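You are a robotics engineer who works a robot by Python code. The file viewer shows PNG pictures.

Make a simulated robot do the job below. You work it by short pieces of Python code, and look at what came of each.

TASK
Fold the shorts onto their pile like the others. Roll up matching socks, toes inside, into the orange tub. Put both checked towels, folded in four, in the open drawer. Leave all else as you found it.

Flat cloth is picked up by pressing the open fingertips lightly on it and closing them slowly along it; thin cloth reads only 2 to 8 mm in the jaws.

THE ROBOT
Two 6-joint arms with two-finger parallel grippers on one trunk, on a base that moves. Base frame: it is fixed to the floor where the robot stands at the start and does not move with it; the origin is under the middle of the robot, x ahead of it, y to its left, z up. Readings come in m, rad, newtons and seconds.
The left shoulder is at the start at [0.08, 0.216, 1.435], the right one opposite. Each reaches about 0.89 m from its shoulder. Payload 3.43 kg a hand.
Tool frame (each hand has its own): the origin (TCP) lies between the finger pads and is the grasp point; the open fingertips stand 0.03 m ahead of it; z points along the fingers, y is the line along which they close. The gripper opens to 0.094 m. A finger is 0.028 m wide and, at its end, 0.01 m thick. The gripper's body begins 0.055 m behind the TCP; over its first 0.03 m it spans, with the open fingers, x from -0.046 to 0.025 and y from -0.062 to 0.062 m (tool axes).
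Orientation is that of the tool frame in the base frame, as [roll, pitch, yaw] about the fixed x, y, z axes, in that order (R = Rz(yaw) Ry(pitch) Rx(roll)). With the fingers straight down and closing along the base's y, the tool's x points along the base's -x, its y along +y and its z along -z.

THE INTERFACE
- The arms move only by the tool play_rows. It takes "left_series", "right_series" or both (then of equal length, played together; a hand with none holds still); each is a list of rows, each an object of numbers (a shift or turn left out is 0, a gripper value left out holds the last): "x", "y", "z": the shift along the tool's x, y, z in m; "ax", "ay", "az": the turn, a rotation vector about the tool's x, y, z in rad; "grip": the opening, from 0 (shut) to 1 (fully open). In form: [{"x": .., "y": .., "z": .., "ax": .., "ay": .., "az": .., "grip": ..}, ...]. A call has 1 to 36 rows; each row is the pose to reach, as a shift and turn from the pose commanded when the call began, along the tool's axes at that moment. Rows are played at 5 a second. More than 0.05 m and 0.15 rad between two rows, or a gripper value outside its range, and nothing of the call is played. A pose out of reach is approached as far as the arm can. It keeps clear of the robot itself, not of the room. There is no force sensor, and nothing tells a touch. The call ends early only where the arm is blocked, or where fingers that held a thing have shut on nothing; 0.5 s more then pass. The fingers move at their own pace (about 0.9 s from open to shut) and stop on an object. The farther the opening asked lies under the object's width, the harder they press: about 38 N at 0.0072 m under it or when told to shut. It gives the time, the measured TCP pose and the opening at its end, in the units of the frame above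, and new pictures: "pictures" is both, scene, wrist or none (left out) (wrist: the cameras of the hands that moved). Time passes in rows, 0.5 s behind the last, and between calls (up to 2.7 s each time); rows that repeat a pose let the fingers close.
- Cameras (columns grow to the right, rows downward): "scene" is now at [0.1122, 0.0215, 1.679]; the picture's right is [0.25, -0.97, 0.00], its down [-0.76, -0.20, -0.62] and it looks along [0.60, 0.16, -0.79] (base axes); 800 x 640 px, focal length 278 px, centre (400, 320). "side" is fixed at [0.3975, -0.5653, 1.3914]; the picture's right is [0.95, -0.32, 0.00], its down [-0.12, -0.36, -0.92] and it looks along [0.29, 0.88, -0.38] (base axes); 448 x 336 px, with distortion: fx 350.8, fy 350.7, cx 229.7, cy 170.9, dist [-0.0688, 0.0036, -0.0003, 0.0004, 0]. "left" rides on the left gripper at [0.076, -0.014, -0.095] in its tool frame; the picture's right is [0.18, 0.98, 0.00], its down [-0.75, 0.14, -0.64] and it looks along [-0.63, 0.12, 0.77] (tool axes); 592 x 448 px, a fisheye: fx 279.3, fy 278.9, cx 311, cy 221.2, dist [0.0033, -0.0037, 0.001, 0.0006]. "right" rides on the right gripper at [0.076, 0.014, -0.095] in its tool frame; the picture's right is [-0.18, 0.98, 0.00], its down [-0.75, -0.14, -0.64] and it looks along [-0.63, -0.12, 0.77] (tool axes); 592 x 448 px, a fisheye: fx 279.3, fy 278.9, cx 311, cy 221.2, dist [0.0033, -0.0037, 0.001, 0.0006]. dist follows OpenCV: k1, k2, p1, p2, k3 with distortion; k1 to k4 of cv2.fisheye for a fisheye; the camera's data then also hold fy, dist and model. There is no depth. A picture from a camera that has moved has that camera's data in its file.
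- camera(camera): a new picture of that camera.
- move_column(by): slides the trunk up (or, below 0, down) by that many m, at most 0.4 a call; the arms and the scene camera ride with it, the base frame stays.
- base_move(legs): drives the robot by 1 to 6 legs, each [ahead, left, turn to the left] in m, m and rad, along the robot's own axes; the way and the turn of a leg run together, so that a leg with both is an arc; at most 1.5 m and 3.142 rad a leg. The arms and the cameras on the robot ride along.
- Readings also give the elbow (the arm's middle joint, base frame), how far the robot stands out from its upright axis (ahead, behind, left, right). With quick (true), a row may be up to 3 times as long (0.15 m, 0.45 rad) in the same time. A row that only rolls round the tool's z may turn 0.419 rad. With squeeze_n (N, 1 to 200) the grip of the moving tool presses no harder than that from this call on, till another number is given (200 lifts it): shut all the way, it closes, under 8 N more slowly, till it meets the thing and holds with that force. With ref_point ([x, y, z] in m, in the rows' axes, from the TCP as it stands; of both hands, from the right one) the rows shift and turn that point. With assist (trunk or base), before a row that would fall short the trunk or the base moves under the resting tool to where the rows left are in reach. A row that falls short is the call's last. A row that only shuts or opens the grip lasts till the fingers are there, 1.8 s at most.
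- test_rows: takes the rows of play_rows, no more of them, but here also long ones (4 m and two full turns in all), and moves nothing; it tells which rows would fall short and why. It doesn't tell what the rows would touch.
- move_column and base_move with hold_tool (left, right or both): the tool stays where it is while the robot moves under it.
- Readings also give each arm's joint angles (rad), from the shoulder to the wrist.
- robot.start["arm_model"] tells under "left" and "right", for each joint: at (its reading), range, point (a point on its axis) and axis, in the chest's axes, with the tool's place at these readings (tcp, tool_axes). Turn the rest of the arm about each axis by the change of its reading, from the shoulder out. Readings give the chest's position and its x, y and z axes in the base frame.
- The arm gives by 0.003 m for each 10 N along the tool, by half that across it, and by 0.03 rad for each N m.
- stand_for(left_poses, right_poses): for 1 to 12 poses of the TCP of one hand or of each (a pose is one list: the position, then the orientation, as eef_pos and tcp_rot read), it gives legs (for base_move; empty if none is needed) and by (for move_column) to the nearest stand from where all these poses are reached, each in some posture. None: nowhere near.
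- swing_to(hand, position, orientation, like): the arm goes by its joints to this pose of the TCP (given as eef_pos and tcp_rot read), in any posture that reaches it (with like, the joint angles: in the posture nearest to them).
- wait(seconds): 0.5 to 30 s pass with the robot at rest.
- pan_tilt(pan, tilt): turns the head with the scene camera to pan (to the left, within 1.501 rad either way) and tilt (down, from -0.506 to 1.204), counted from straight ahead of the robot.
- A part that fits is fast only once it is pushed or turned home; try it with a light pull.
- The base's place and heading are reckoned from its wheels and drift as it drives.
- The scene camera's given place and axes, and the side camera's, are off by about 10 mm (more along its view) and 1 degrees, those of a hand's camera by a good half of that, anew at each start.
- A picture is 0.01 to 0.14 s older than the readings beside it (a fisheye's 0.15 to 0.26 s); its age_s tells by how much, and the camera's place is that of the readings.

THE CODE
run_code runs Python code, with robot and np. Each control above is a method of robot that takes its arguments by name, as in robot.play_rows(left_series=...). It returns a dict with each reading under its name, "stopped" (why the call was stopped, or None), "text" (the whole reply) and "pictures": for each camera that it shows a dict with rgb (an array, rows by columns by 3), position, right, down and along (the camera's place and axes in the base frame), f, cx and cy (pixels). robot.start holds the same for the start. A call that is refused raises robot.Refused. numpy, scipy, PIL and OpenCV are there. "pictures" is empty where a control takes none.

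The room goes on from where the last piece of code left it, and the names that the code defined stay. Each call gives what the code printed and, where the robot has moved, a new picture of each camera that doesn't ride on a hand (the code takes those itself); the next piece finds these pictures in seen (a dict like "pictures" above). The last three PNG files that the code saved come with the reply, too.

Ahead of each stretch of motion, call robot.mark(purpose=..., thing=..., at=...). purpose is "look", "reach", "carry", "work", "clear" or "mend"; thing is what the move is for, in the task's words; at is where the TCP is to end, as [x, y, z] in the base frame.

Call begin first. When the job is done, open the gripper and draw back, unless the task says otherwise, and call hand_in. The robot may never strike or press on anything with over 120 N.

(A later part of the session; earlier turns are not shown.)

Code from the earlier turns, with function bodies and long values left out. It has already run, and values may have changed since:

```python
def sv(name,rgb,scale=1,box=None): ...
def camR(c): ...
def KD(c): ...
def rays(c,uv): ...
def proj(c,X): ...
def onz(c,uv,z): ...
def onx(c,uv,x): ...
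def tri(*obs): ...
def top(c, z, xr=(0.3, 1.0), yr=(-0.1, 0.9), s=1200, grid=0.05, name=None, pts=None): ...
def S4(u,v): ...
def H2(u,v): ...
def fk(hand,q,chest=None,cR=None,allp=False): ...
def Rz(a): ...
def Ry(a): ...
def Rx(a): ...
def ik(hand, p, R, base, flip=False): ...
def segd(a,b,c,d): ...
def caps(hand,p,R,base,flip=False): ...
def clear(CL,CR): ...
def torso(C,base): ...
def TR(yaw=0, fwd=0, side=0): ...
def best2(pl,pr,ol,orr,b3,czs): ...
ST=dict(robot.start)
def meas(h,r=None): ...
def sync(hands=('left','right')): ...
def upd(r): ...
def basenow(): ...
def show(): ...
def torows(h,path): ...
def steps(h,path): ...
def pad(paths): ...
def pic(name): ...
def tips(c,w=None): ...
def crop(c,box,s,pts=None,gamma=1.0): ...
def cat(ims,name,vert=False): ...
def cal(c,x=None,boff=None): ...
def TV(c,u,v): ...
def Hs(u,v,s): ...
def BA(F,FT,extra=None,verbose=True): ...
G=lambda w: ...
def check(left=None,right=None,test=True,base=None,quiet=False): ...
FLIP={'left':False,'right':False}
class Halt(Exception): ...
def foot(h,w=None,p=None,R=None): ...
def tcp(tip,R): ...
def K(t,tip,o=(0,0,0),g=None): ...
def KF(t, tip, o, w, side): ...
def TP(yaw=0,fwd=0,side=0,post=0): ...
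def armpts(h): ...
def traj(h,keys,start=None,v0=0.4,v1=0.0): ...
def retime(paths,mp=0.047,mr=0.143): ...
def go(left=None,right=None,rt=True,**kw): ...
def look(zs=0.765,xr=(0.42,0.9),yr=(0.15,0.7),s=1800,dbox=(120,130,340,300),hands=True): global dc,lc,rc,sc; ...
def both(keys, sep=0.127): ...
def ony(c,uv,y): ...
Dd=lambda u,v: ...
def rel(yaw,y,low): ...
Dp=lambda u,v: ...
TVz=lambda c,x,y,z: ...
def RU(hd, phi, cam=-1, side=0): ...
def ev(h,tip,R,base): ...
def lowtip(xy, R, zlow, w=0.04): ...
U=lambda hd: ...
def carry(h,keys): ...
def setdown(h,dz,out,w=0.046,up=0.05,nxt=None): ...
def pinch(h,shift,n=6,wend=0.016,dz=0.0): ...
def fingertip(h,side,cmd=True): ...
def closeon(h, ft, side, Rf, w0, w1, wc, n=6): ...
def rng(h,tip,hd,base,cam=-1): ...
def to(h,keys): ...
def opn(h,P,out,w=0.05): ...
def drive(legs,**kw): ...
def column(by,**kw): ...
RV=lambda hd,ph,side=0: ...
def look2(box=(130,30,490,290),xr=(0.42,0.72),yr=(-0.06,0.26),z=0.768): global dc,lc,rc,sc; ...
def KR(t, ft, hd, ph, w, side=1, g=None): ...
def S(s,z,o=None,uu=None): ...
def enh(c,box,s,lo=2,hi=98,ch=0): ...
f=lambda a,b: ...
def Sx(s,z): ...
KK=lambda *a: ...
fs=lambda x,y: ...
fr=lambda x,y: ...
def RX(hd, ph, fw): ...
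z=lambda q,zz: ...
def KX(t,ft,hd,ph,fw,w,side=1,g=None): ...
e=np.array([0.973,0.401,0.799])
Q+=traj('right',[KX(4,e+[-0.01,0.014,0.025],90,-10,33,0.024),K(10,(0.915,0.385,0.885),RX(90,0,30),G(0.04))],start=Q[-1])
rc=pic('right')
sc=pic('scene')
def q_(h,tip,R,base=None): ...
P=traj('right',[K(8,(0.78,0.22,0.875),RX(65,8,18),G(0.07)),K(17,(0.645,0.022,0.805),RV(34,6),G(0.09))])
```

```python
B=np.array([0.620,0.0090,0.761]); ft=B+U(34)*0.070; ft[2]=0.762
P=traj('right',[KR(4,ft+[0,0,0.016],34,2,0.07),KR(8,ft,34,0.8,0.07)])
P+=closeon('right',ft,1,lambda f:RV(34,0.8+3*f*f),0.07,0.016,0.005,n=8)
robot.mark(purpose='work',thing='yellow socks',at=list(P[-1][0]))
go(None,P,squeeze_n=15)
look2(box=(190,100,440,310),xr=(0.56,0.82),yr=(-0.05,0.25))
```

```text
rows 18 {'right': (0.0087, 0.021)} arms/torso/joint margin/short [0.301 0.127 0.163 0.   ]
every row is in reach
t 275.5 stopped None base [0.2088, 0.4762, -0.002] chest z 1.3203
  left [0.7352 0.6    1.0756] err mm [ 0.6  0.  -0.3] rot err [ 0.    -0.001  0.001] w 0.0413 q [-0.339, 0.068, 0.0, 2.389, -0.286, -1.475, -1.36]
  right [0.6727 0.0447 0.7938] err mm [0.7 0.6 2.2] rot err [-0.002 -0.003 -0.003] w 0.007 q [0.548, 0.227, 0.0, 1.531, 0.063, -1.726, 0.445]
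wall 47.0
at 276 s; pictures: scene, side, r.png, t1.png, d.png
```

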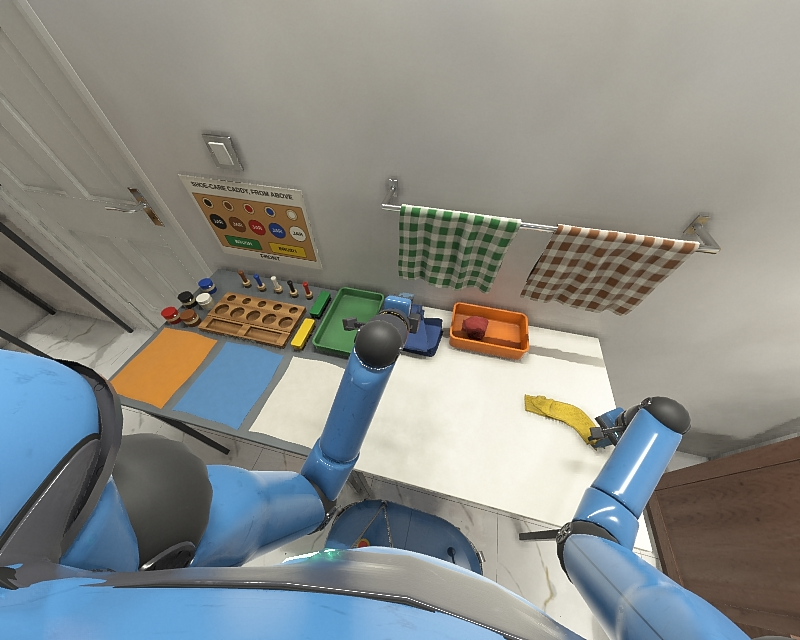

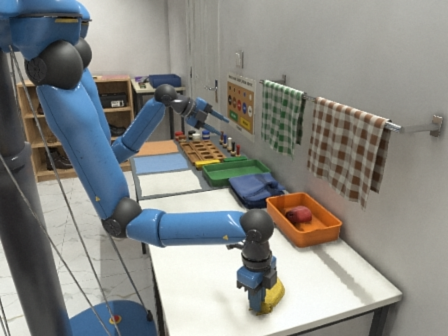

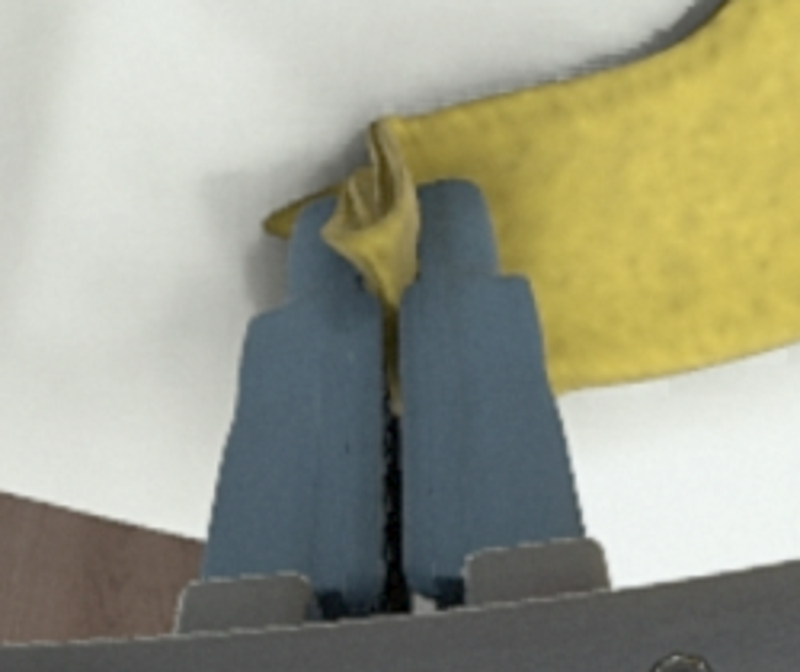

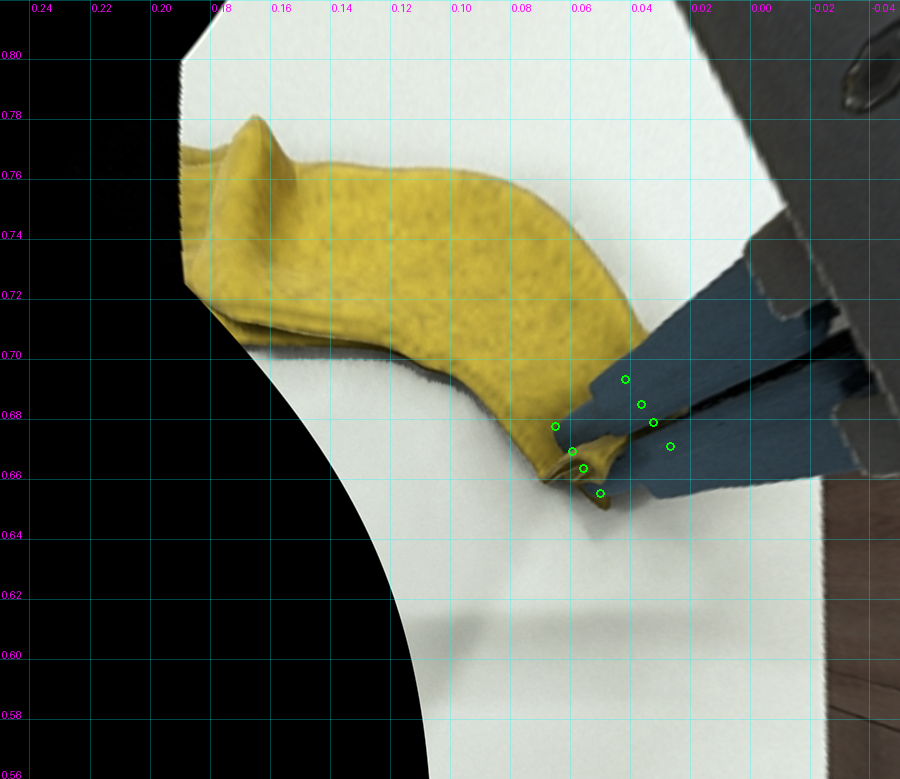

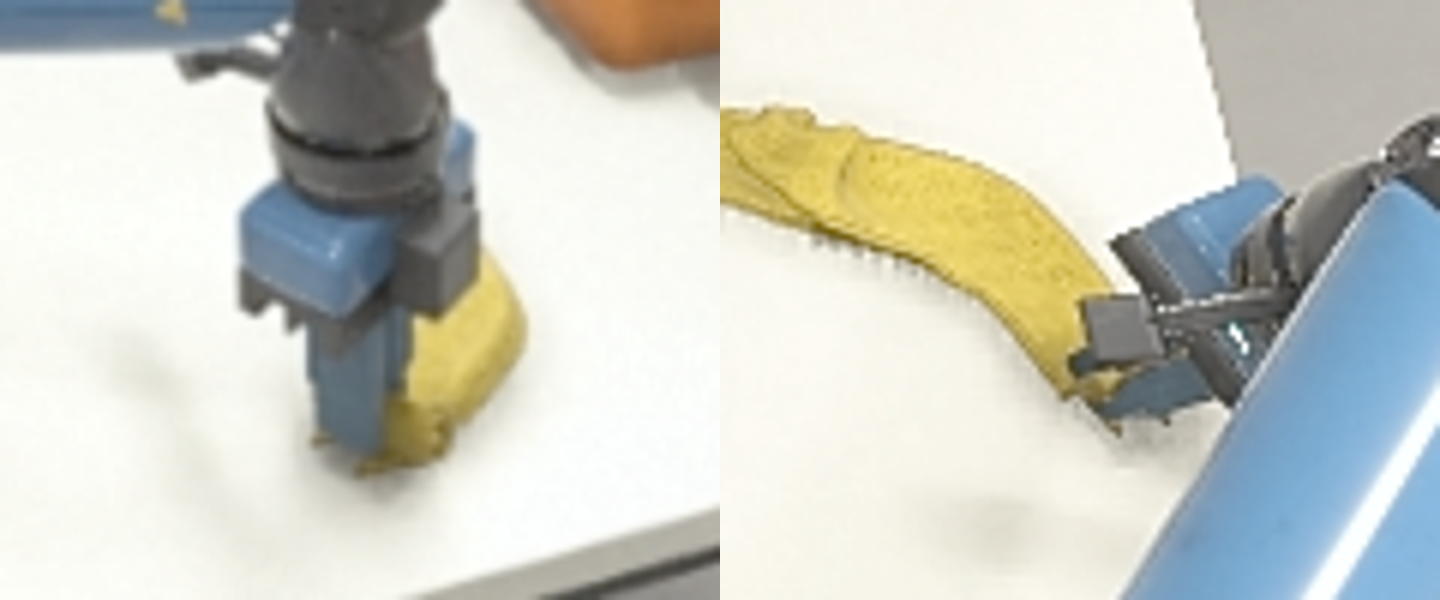

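```python
P=traj('right',[K(5,(0.678,0.065,0.83),RX(34,12,4),0),K(11,(0.67,0.095,0.925),RX(33,32,15),0),K(16,(0.655,0.10,0.972),RX(32,40,20),0)])
robot.mark(purpose='work',thing='yellow socks',at=[0.79,0.12,0.80])
go(None,P)
rc=pic('right'); dc=pic('side'); sc=pic('scene'); lc=pic('left')
crop(rc,(0,0,592,448),1.8,None,0.7).save('r.png')
crop(dc,(180,170,310,320),7,None,0.7).save('d.png')
crop(sc,(500,300,700,480),5,None,0.7).save('t1.png')
```

```text
rows 16 {'right': (0.0178, 0.078)} arms/torso/joint margin/short [0.289 0.033 0.179 0.   ]
every row is in reach
t 279.2 stopped None base [0.2088, 0.4762, -0.002] chest z 1.3203
  left [0.7356 0.5997 1.0754] err mm [ 1.  -0.3 -0.5] rot err [ 0.    -0.     0.002] w 0.0413 q [-0.339, 0.068, 0.0, 2.389, -0.286, -1.475, -1.36]
  right [0.6342 0.0997 0.9937] err mm [0.  0.6 0.1] rot err [ 0.003  0.    -0.   ] w 0.0067 q [0.7, -0.086, 0.0, 2.391, 0.492, -1.674, 0.66]
wall 46.2
at 279 s; pictures: scene, side, r.png, d.png, t1.png
```

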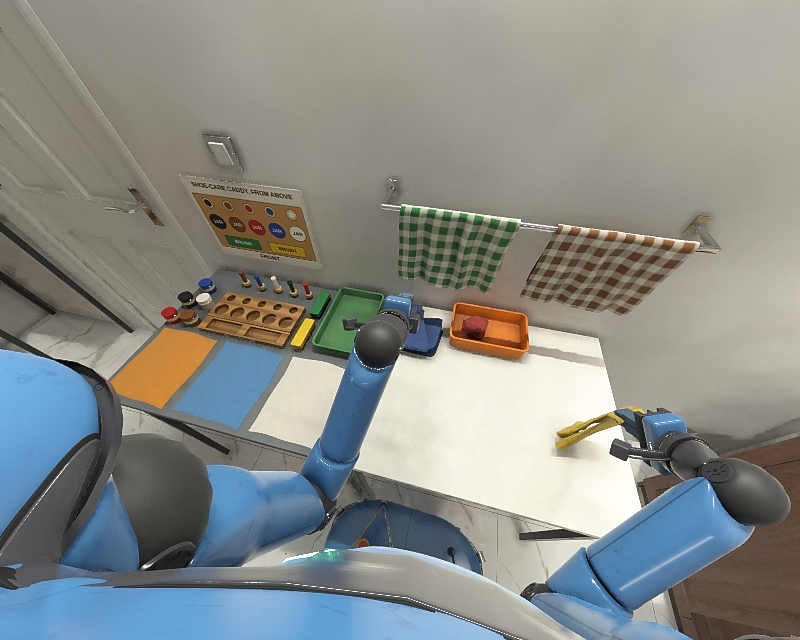

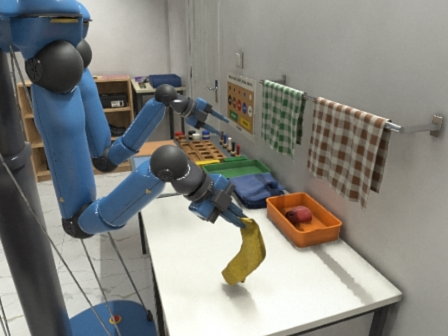

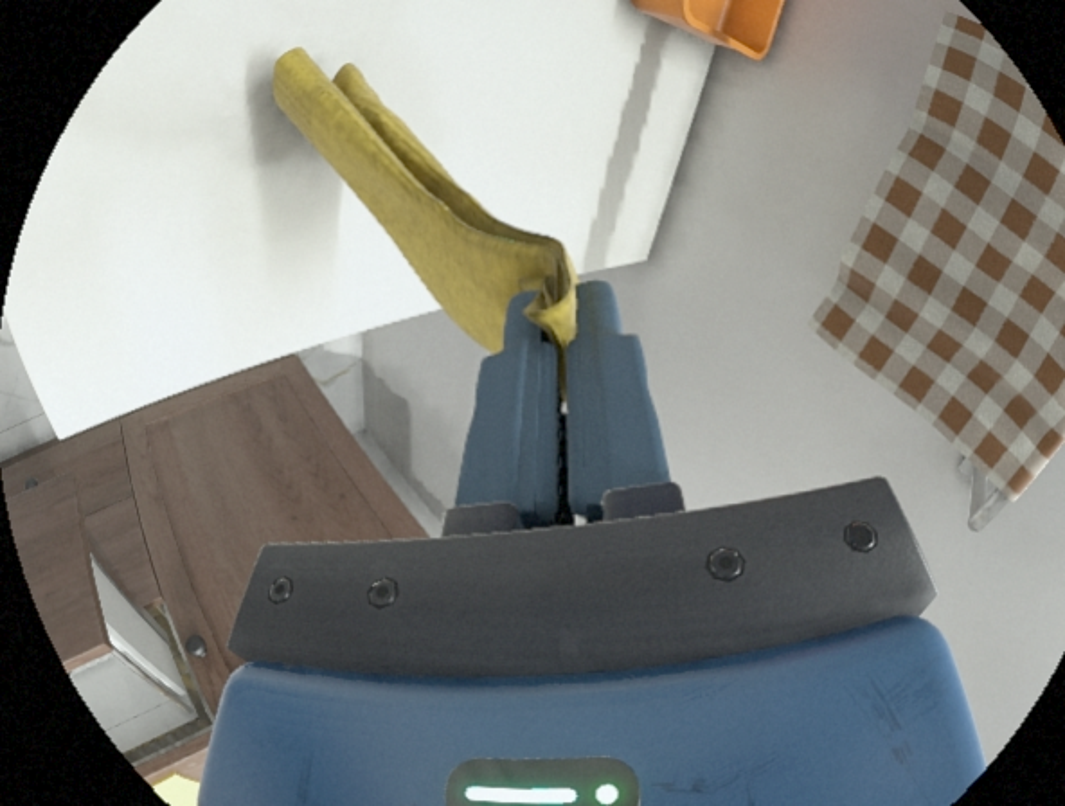

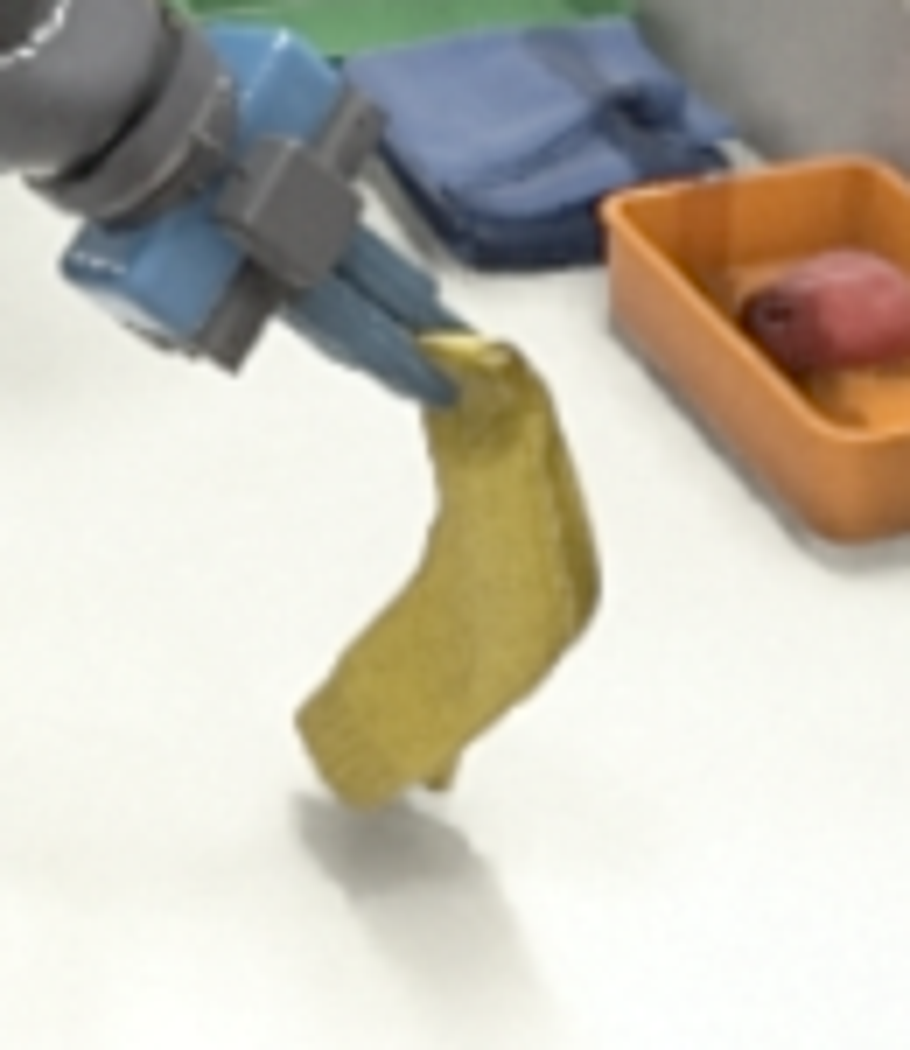

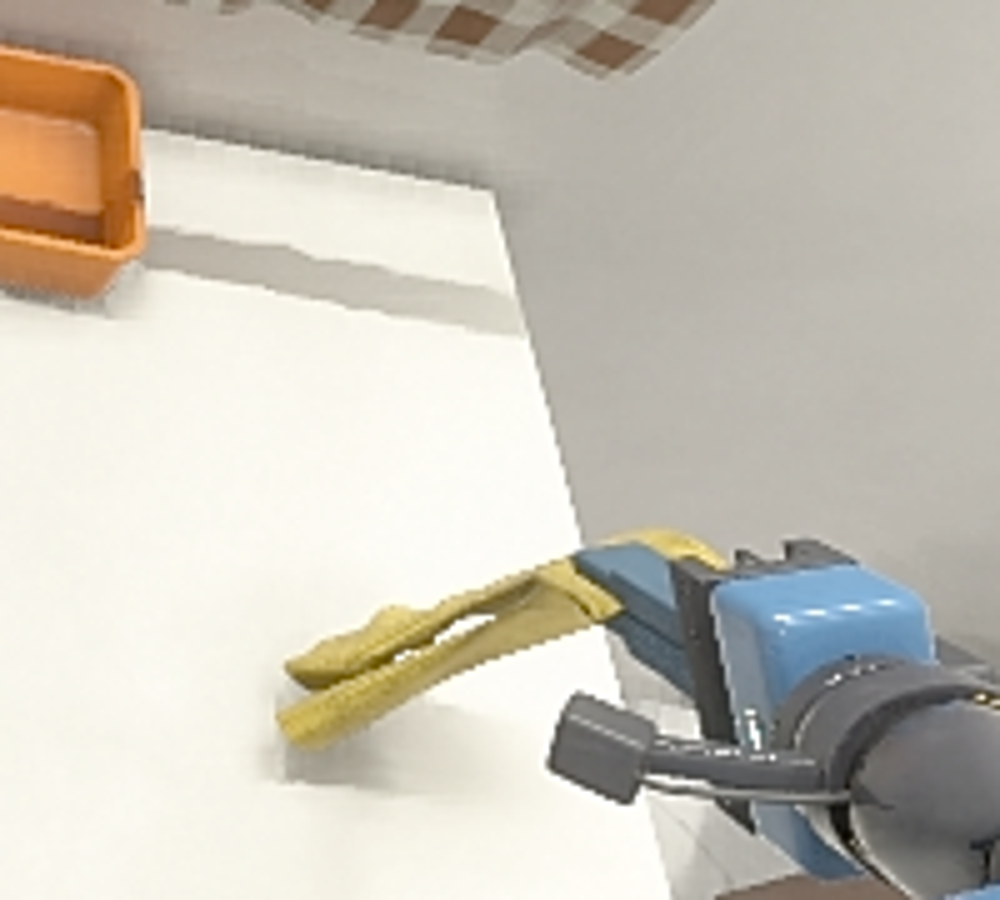

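```python
P=traj('right',[K(3,(0.662,0.11,0.955),RX(42,42,20),0),K(8,(0.715,0.175,0.895),RX(55,48,12),0),K(13,(0.762,0.25,0.835),RX(65,53,5),0),K(17,(0.786,0.297,0.795),RX(68,55,0),0),KR(21,(0.802,0.328,0.776),68,55,0.007,side=-1,g=0)])
go(None,P)
rc=pic('right'); dc=pic('side'); sc=pic('scene')
crop(rc,(60,20,460,340),2.6,None,0.7).save('r.png')
crop(dc,(190,170,310,280),8,None,0.7).save('d.png')
top(cal(sc),0.768,(0.58,0.88),(0.10,0.42),s=3000,name='t1.png',grid=0.02,pts=foot('right'));
```

```text
rows 21 {'right': (0.0238, 0.076)} arms/torso/joint margin/short [0.28  0.033 0.197 0.   ]
every row is in reach
t 284.4 stopped None base [0.2088, 0.4762, -0.002] chest z 1.3204
  left [0.7354 0.5997 1.0755] err mm [ 0.8 -0.3 -0.4] rot err [ 0.    -0.001  0.001] w 0.0413 q [-0.339, 0.068, 0.0, 2.389, -0.286, -1.475, -1.36]
  right [0.7936 0.3078 0.7969] err mm [0.1 0.7 0.8] rot err [ 0.001  0.005 -0.002] w 0.0067 q [0.25, 0.309, 0.0, 1.152, 0.967, -1.396, -0.007]
wall 57.5
at 285 s; pictures: scene, side, r.png, d.png, t1.png
```

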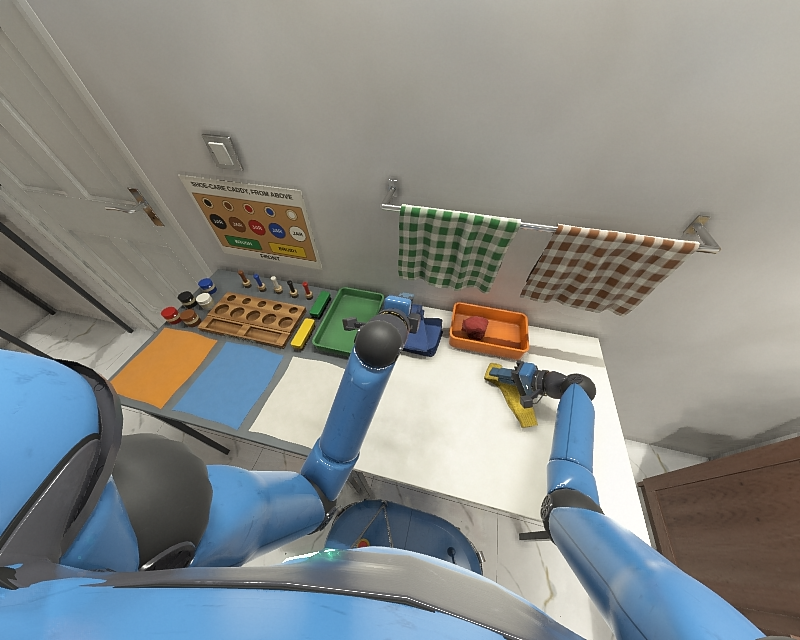

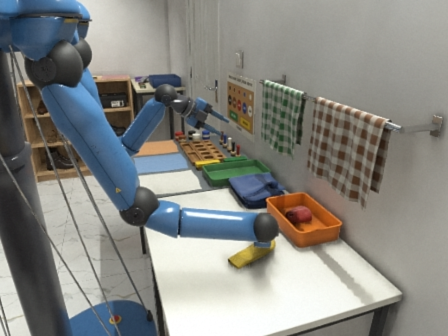

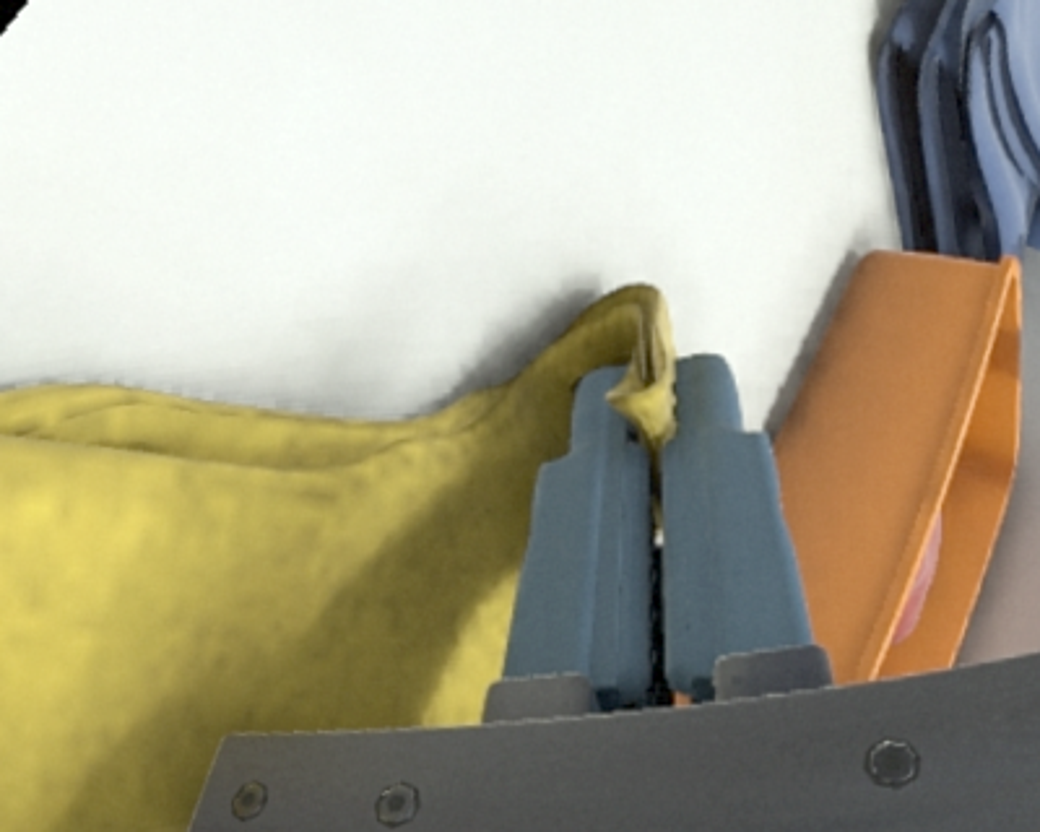

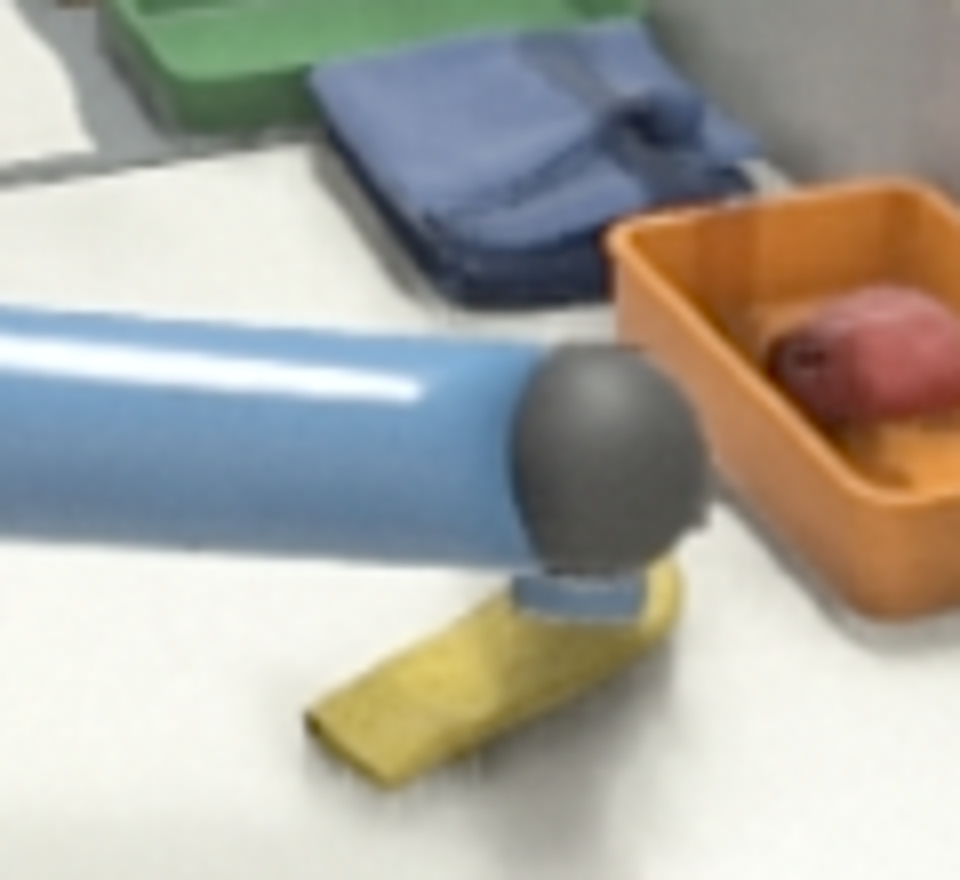

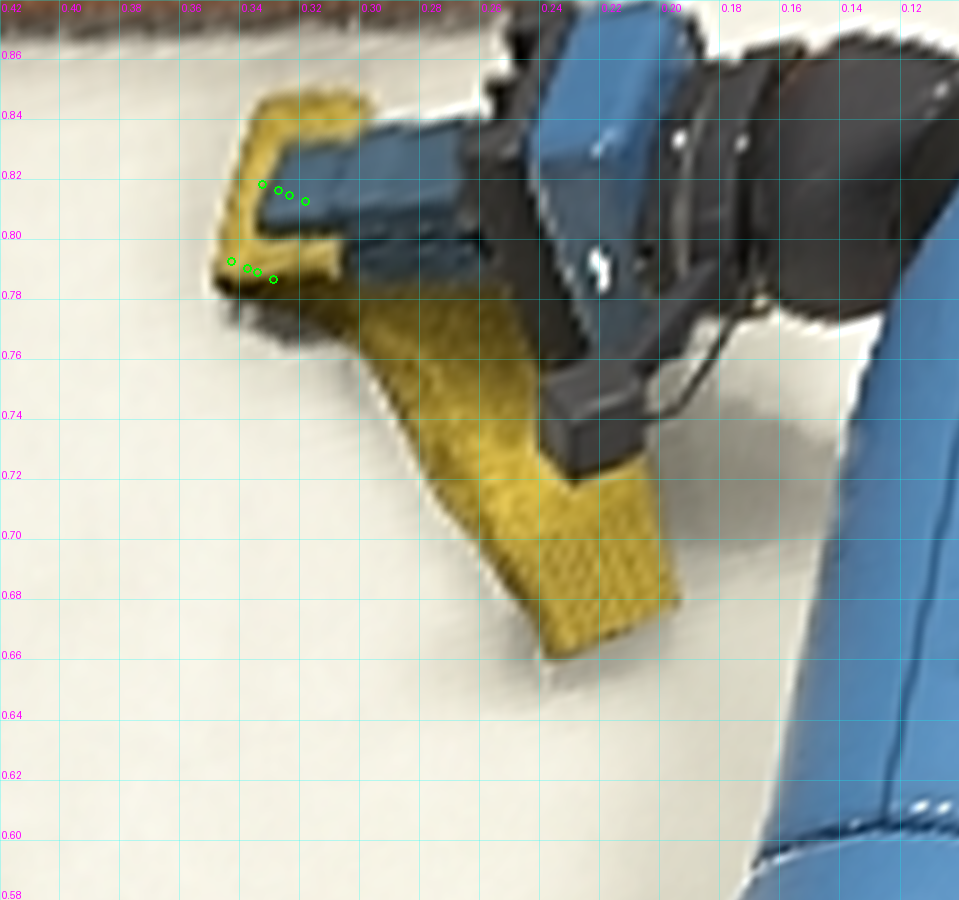

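```python
u2=U(242); e=np.array([0.802,0.328,0.776])+u2*0.007
KL=lambda t,ft,hd,ph,w,g=None: KR(t,ft,hd,ph,w,side=-1,g=g)
Q=traj('right',[KL(2,e,62,57,0.007,g=0)])
Q+=[KL(0,e+u2*0.0003,62,57,0.008,g=G(0.021))[1:],KL(0,e+u2*0.001+[0,0,0.001],62,57,0.018,g=G(0.021))[1:]]
Q+=traj('right',[KL(5,e+u2*0.028+[0,0,0.003],62,50,0.022),KL(10,e+u2*0.054+[0,0,0.008],60,15,0.032),KL(13,e+u2*0.064+[0,0,0.016],60,3,0.034),KL(18,e+u2*0.02+[0,0,0.042],60,2,0.038)],start=Q[-1])
robot.mark(purpose='work',thing='yellow socks',at=list(Q[-1][0]))
go(None,Q)
look2(box=(110,20,470,290),xr=(0.62,0.88),yr=(0.14,0.42))
```

```text
rows 23 {'right': (0.0146, 0.137)} arms/torso/joint margin/short [0.212 0.115 0.211 0.   ]
every row is in reach
t 289.5 stopped None base [0.2088, 0.4762, -0.002] chest z 1.3203
  left [0.7356 0.5998 1.0754] err mm [ 1.  -0.2 -0.5] rot err [ 0.    -0.     0.002] w 0.0413 q [-0.339, 0.068, 0.0, 2.389, -0.286, -1.475, -1.36]
  right [0.7988 0.3204 0.8488] err mm [0.5 0.7 0.2] rot err [ 0.005  0.002 -0.002] w 0.0362 q [-0.094, 0.457, 0.0, 1.363, 0.035, -1.801, 0.63]
wall 37.6
at 290 s; pictures: scene, side, r.png, t1.png, d.png
```

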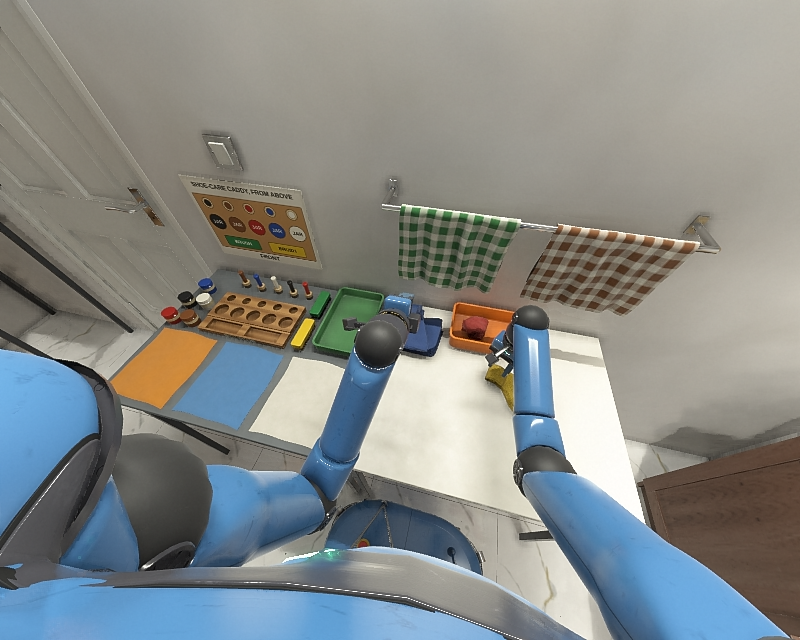

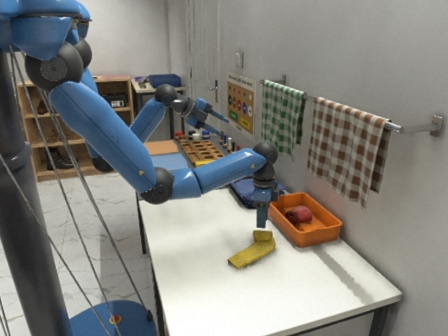

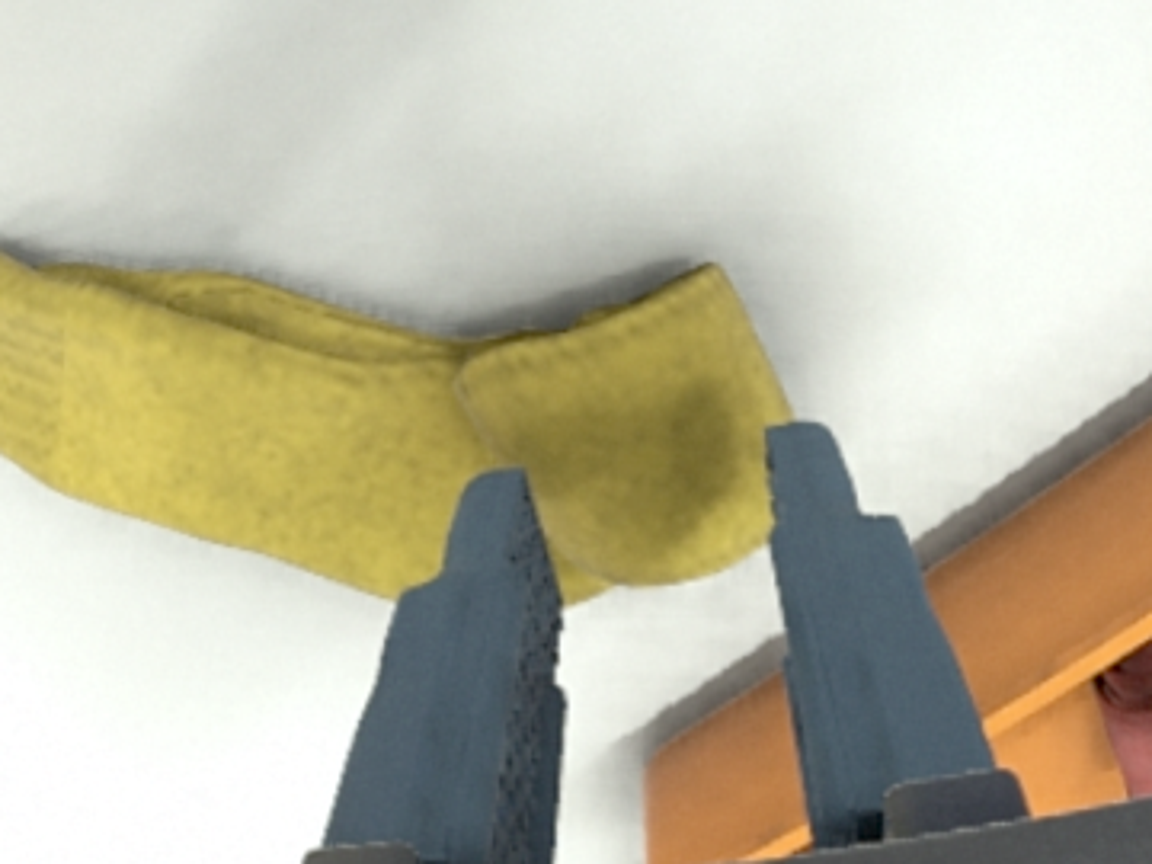

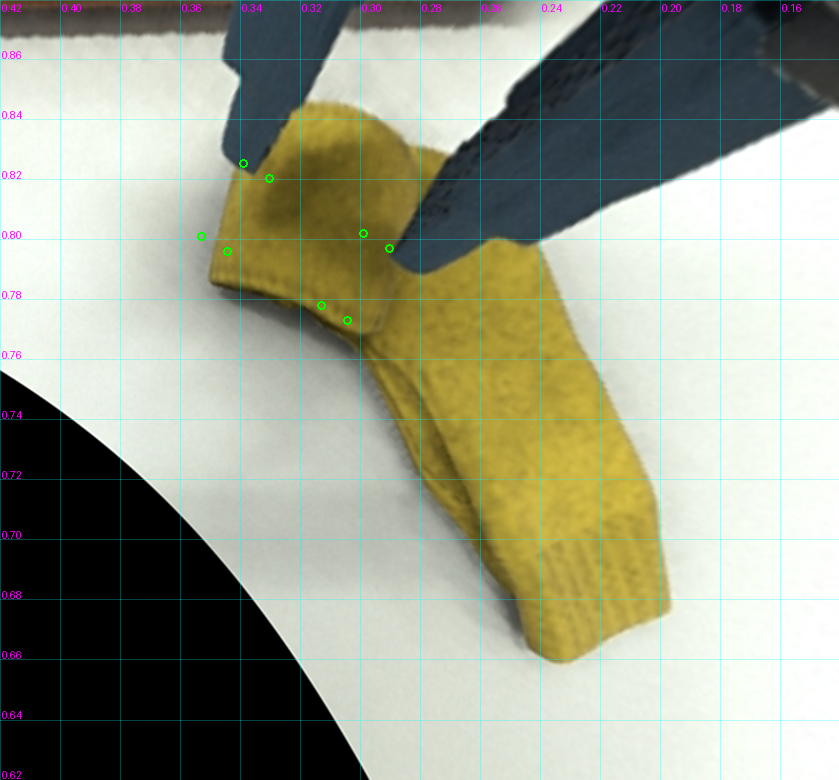

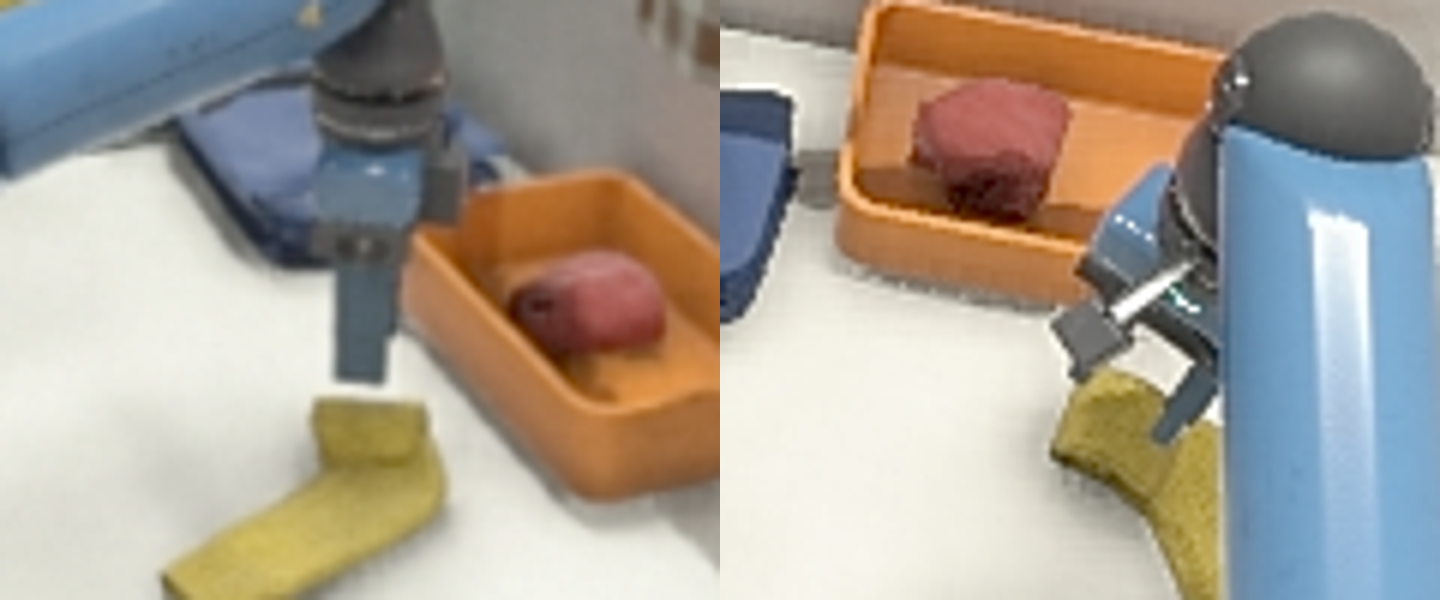

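```python
ft=np.array([0.8045,0.320,0.7648])
P=traj('right',[KL(4,ft+[0,0,0.026],70,-4,0.037),KL(8,ft,72,-6,0.036)])
P+=closeon('right',ft,-1,lambda f:RV(72,-6-7*f*f),0.036,0.017,0.008,n=4)
robot.mark(purpose='work',thing='yellow socks',at=[0.73,0.24,0.81])
go(None,P,squeeze_n=12)
w=ST['right_gripper_width']; print(w)
assert w>0.003
e=np.array([0.741,0.246,0.785])
Q=traj('right',[KL(4,(0.799,0.306,0.792),67,2,w,g=0),KL(8,(0.782,0.282,0.803),55,22,w,g=0),KL(12,(0.756,0.257,0.799),39,42,w,g=0),KL(16,e,29,55,w,g=0)])
go(None,Q)
rc=pic('right'); dc=pic('side'); sc=pic('scene')
crop(rc,(120,40,460,320),3.2,None,0.7).save('r.png')
crop(dc,(200,180,310,280),8,None,0.7).save('d.png')
top(cal(sc),0.772,(0.60,0.86),(0.12,0.38),s=3200,name='t1.png',grid=0.02,pts=foot('right'));
```

```text
rows 14 {'right': (0.0111, 0.062)} arms/torso/joint margin/short [0.166 0.15  0.224 0.   ]
every row is in reach
t 293.6 stopped None base [0.2088, 0.4762, -0.002] chest z 1.3204
  left [0.7348 0.5998 1.0758] err mm [ 0.2 -0.2 -0.1] rot err [ 0.    -0.001  0.001] w 0.0413 q [-0.339, 0.068, 0.0, 2.389, -0.286, -1.475, -1.36]
  right [0.8093 0.3332 0.7972] err mm [0.8 1.  4.6] rot err [-0.    -0.002  0.002] w 0.007 q [-0.206, 0.585, 0.0, 0.97, -0.199, -1.667, 0.513]
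wall 35.9
0.007
rows 16 {'right': (0.0129, 0.121)} arms/torso/joint margin/short [0.177 0.02  0.29  0.   ]
every row is in reach
t 297.2 stopped None base [0.2088, 0.4762, -0.002] chest z 1.3203
  left [0.7356 0.5998 1.0754] err mm [ 1.  -0.2 -0.5] rot err [ 0.    -0.     0.002] w 0.0413 q [-0.339, 0.068, 0.0, 2.389, -0.286, -1.475, -1.36]
  right [0.7219 0.2355 0.8057] err mm [0.6 0.4 0.6] rot err [-0.003 -0.     0.   ] w 0.0055 q [0.367, -0.131, 0.0, 1.716, 0.82, -1.025, 0.461]
wall 40.9
at 297 s; pictures: scene, side, r.png, d.png, t1.png
```

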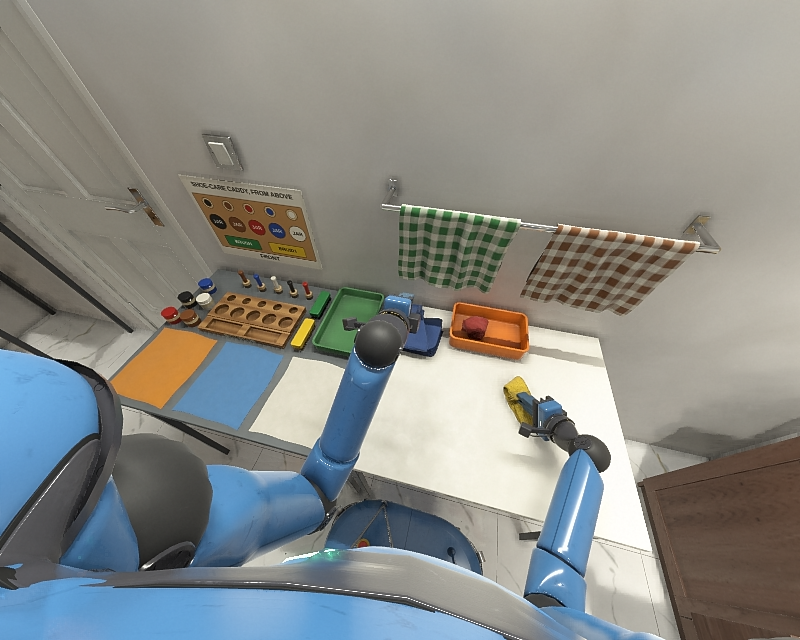

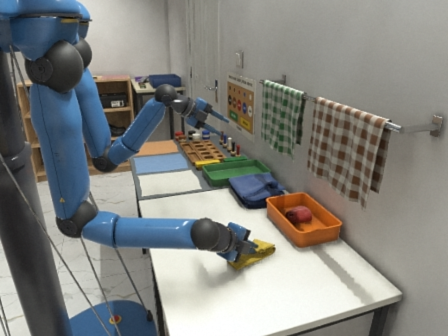

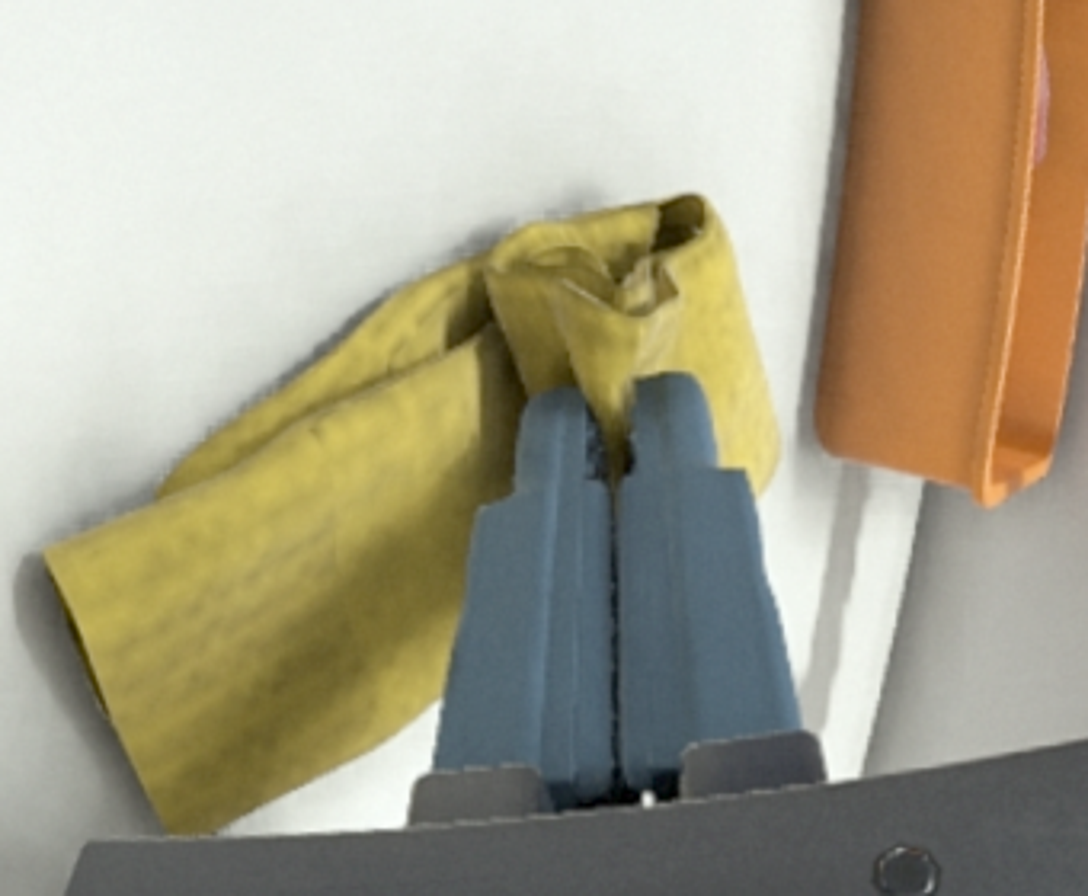

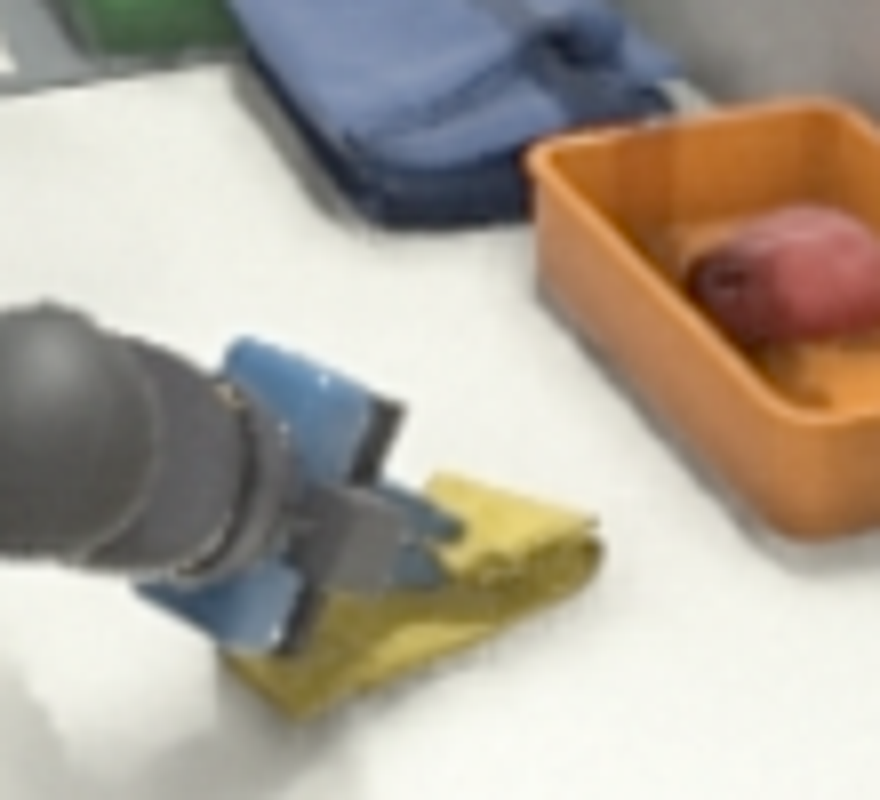

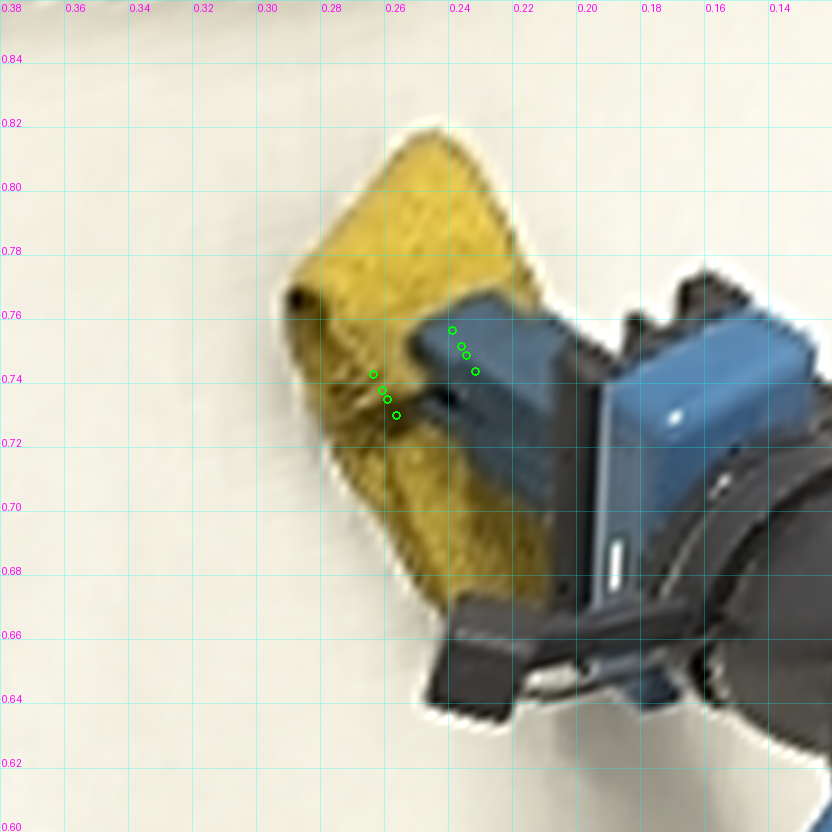

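```python
u2=U(209)
Q=[KL(0,e+u2*0.0003,29,55,0.007,g=G(0.021))[1:],KL(0,e+u2*0.002+[0,0,0.001],29,54,0.018,g=G(0.021))[1:]]
Q+=traj('right',[KL(4,e+u2*0.024+[0,0,0.005],29,48,0.022),KL(8,e+u2*0.016+[0,0,0.028],32,22,0.028),KL(13,e-u2*0.026+[0,0,0.036],40,0,0.037)],start=Q[-1])
robot.mark(purpose='work',thing='yellow socks',at=list(Q[-1][0]))
go(None,Q)
look2(box=(100,20,470,300),xr=(0.60,0.86),yr=(0.12,0.38),z=0.773)
```

```text
rows 15 {'right': (0.0154, 0.138)} arms/torso/joint margin/short [0.243 0.017 0.15  0.   ]
every row is in reach
t 301.1 stopped None base [0.2088, 0.4762, -0.002] chest z 1.3203
  left [0.7356 0.5998 1.0754] err mm [ 1.  -0.2 -0.5] rot err [ 0.    -0.     0.002] w 0.0413 q [-0.339, 0.068, 0.0, 2.389, -0.286, -1.475, -1.36]
  right [0.7784 0.2718 0.8523] err mm [0.5 1.3 1.3] rot err [-0.001  0.001  0.002] w 0.0355 q [-0.014, 0.403, 0.0, 1.461, -0.002, -1.864, 0.888]
wall 14.7
at 301 s; pictures: scene, side, r.png, t1.png, d.png
```

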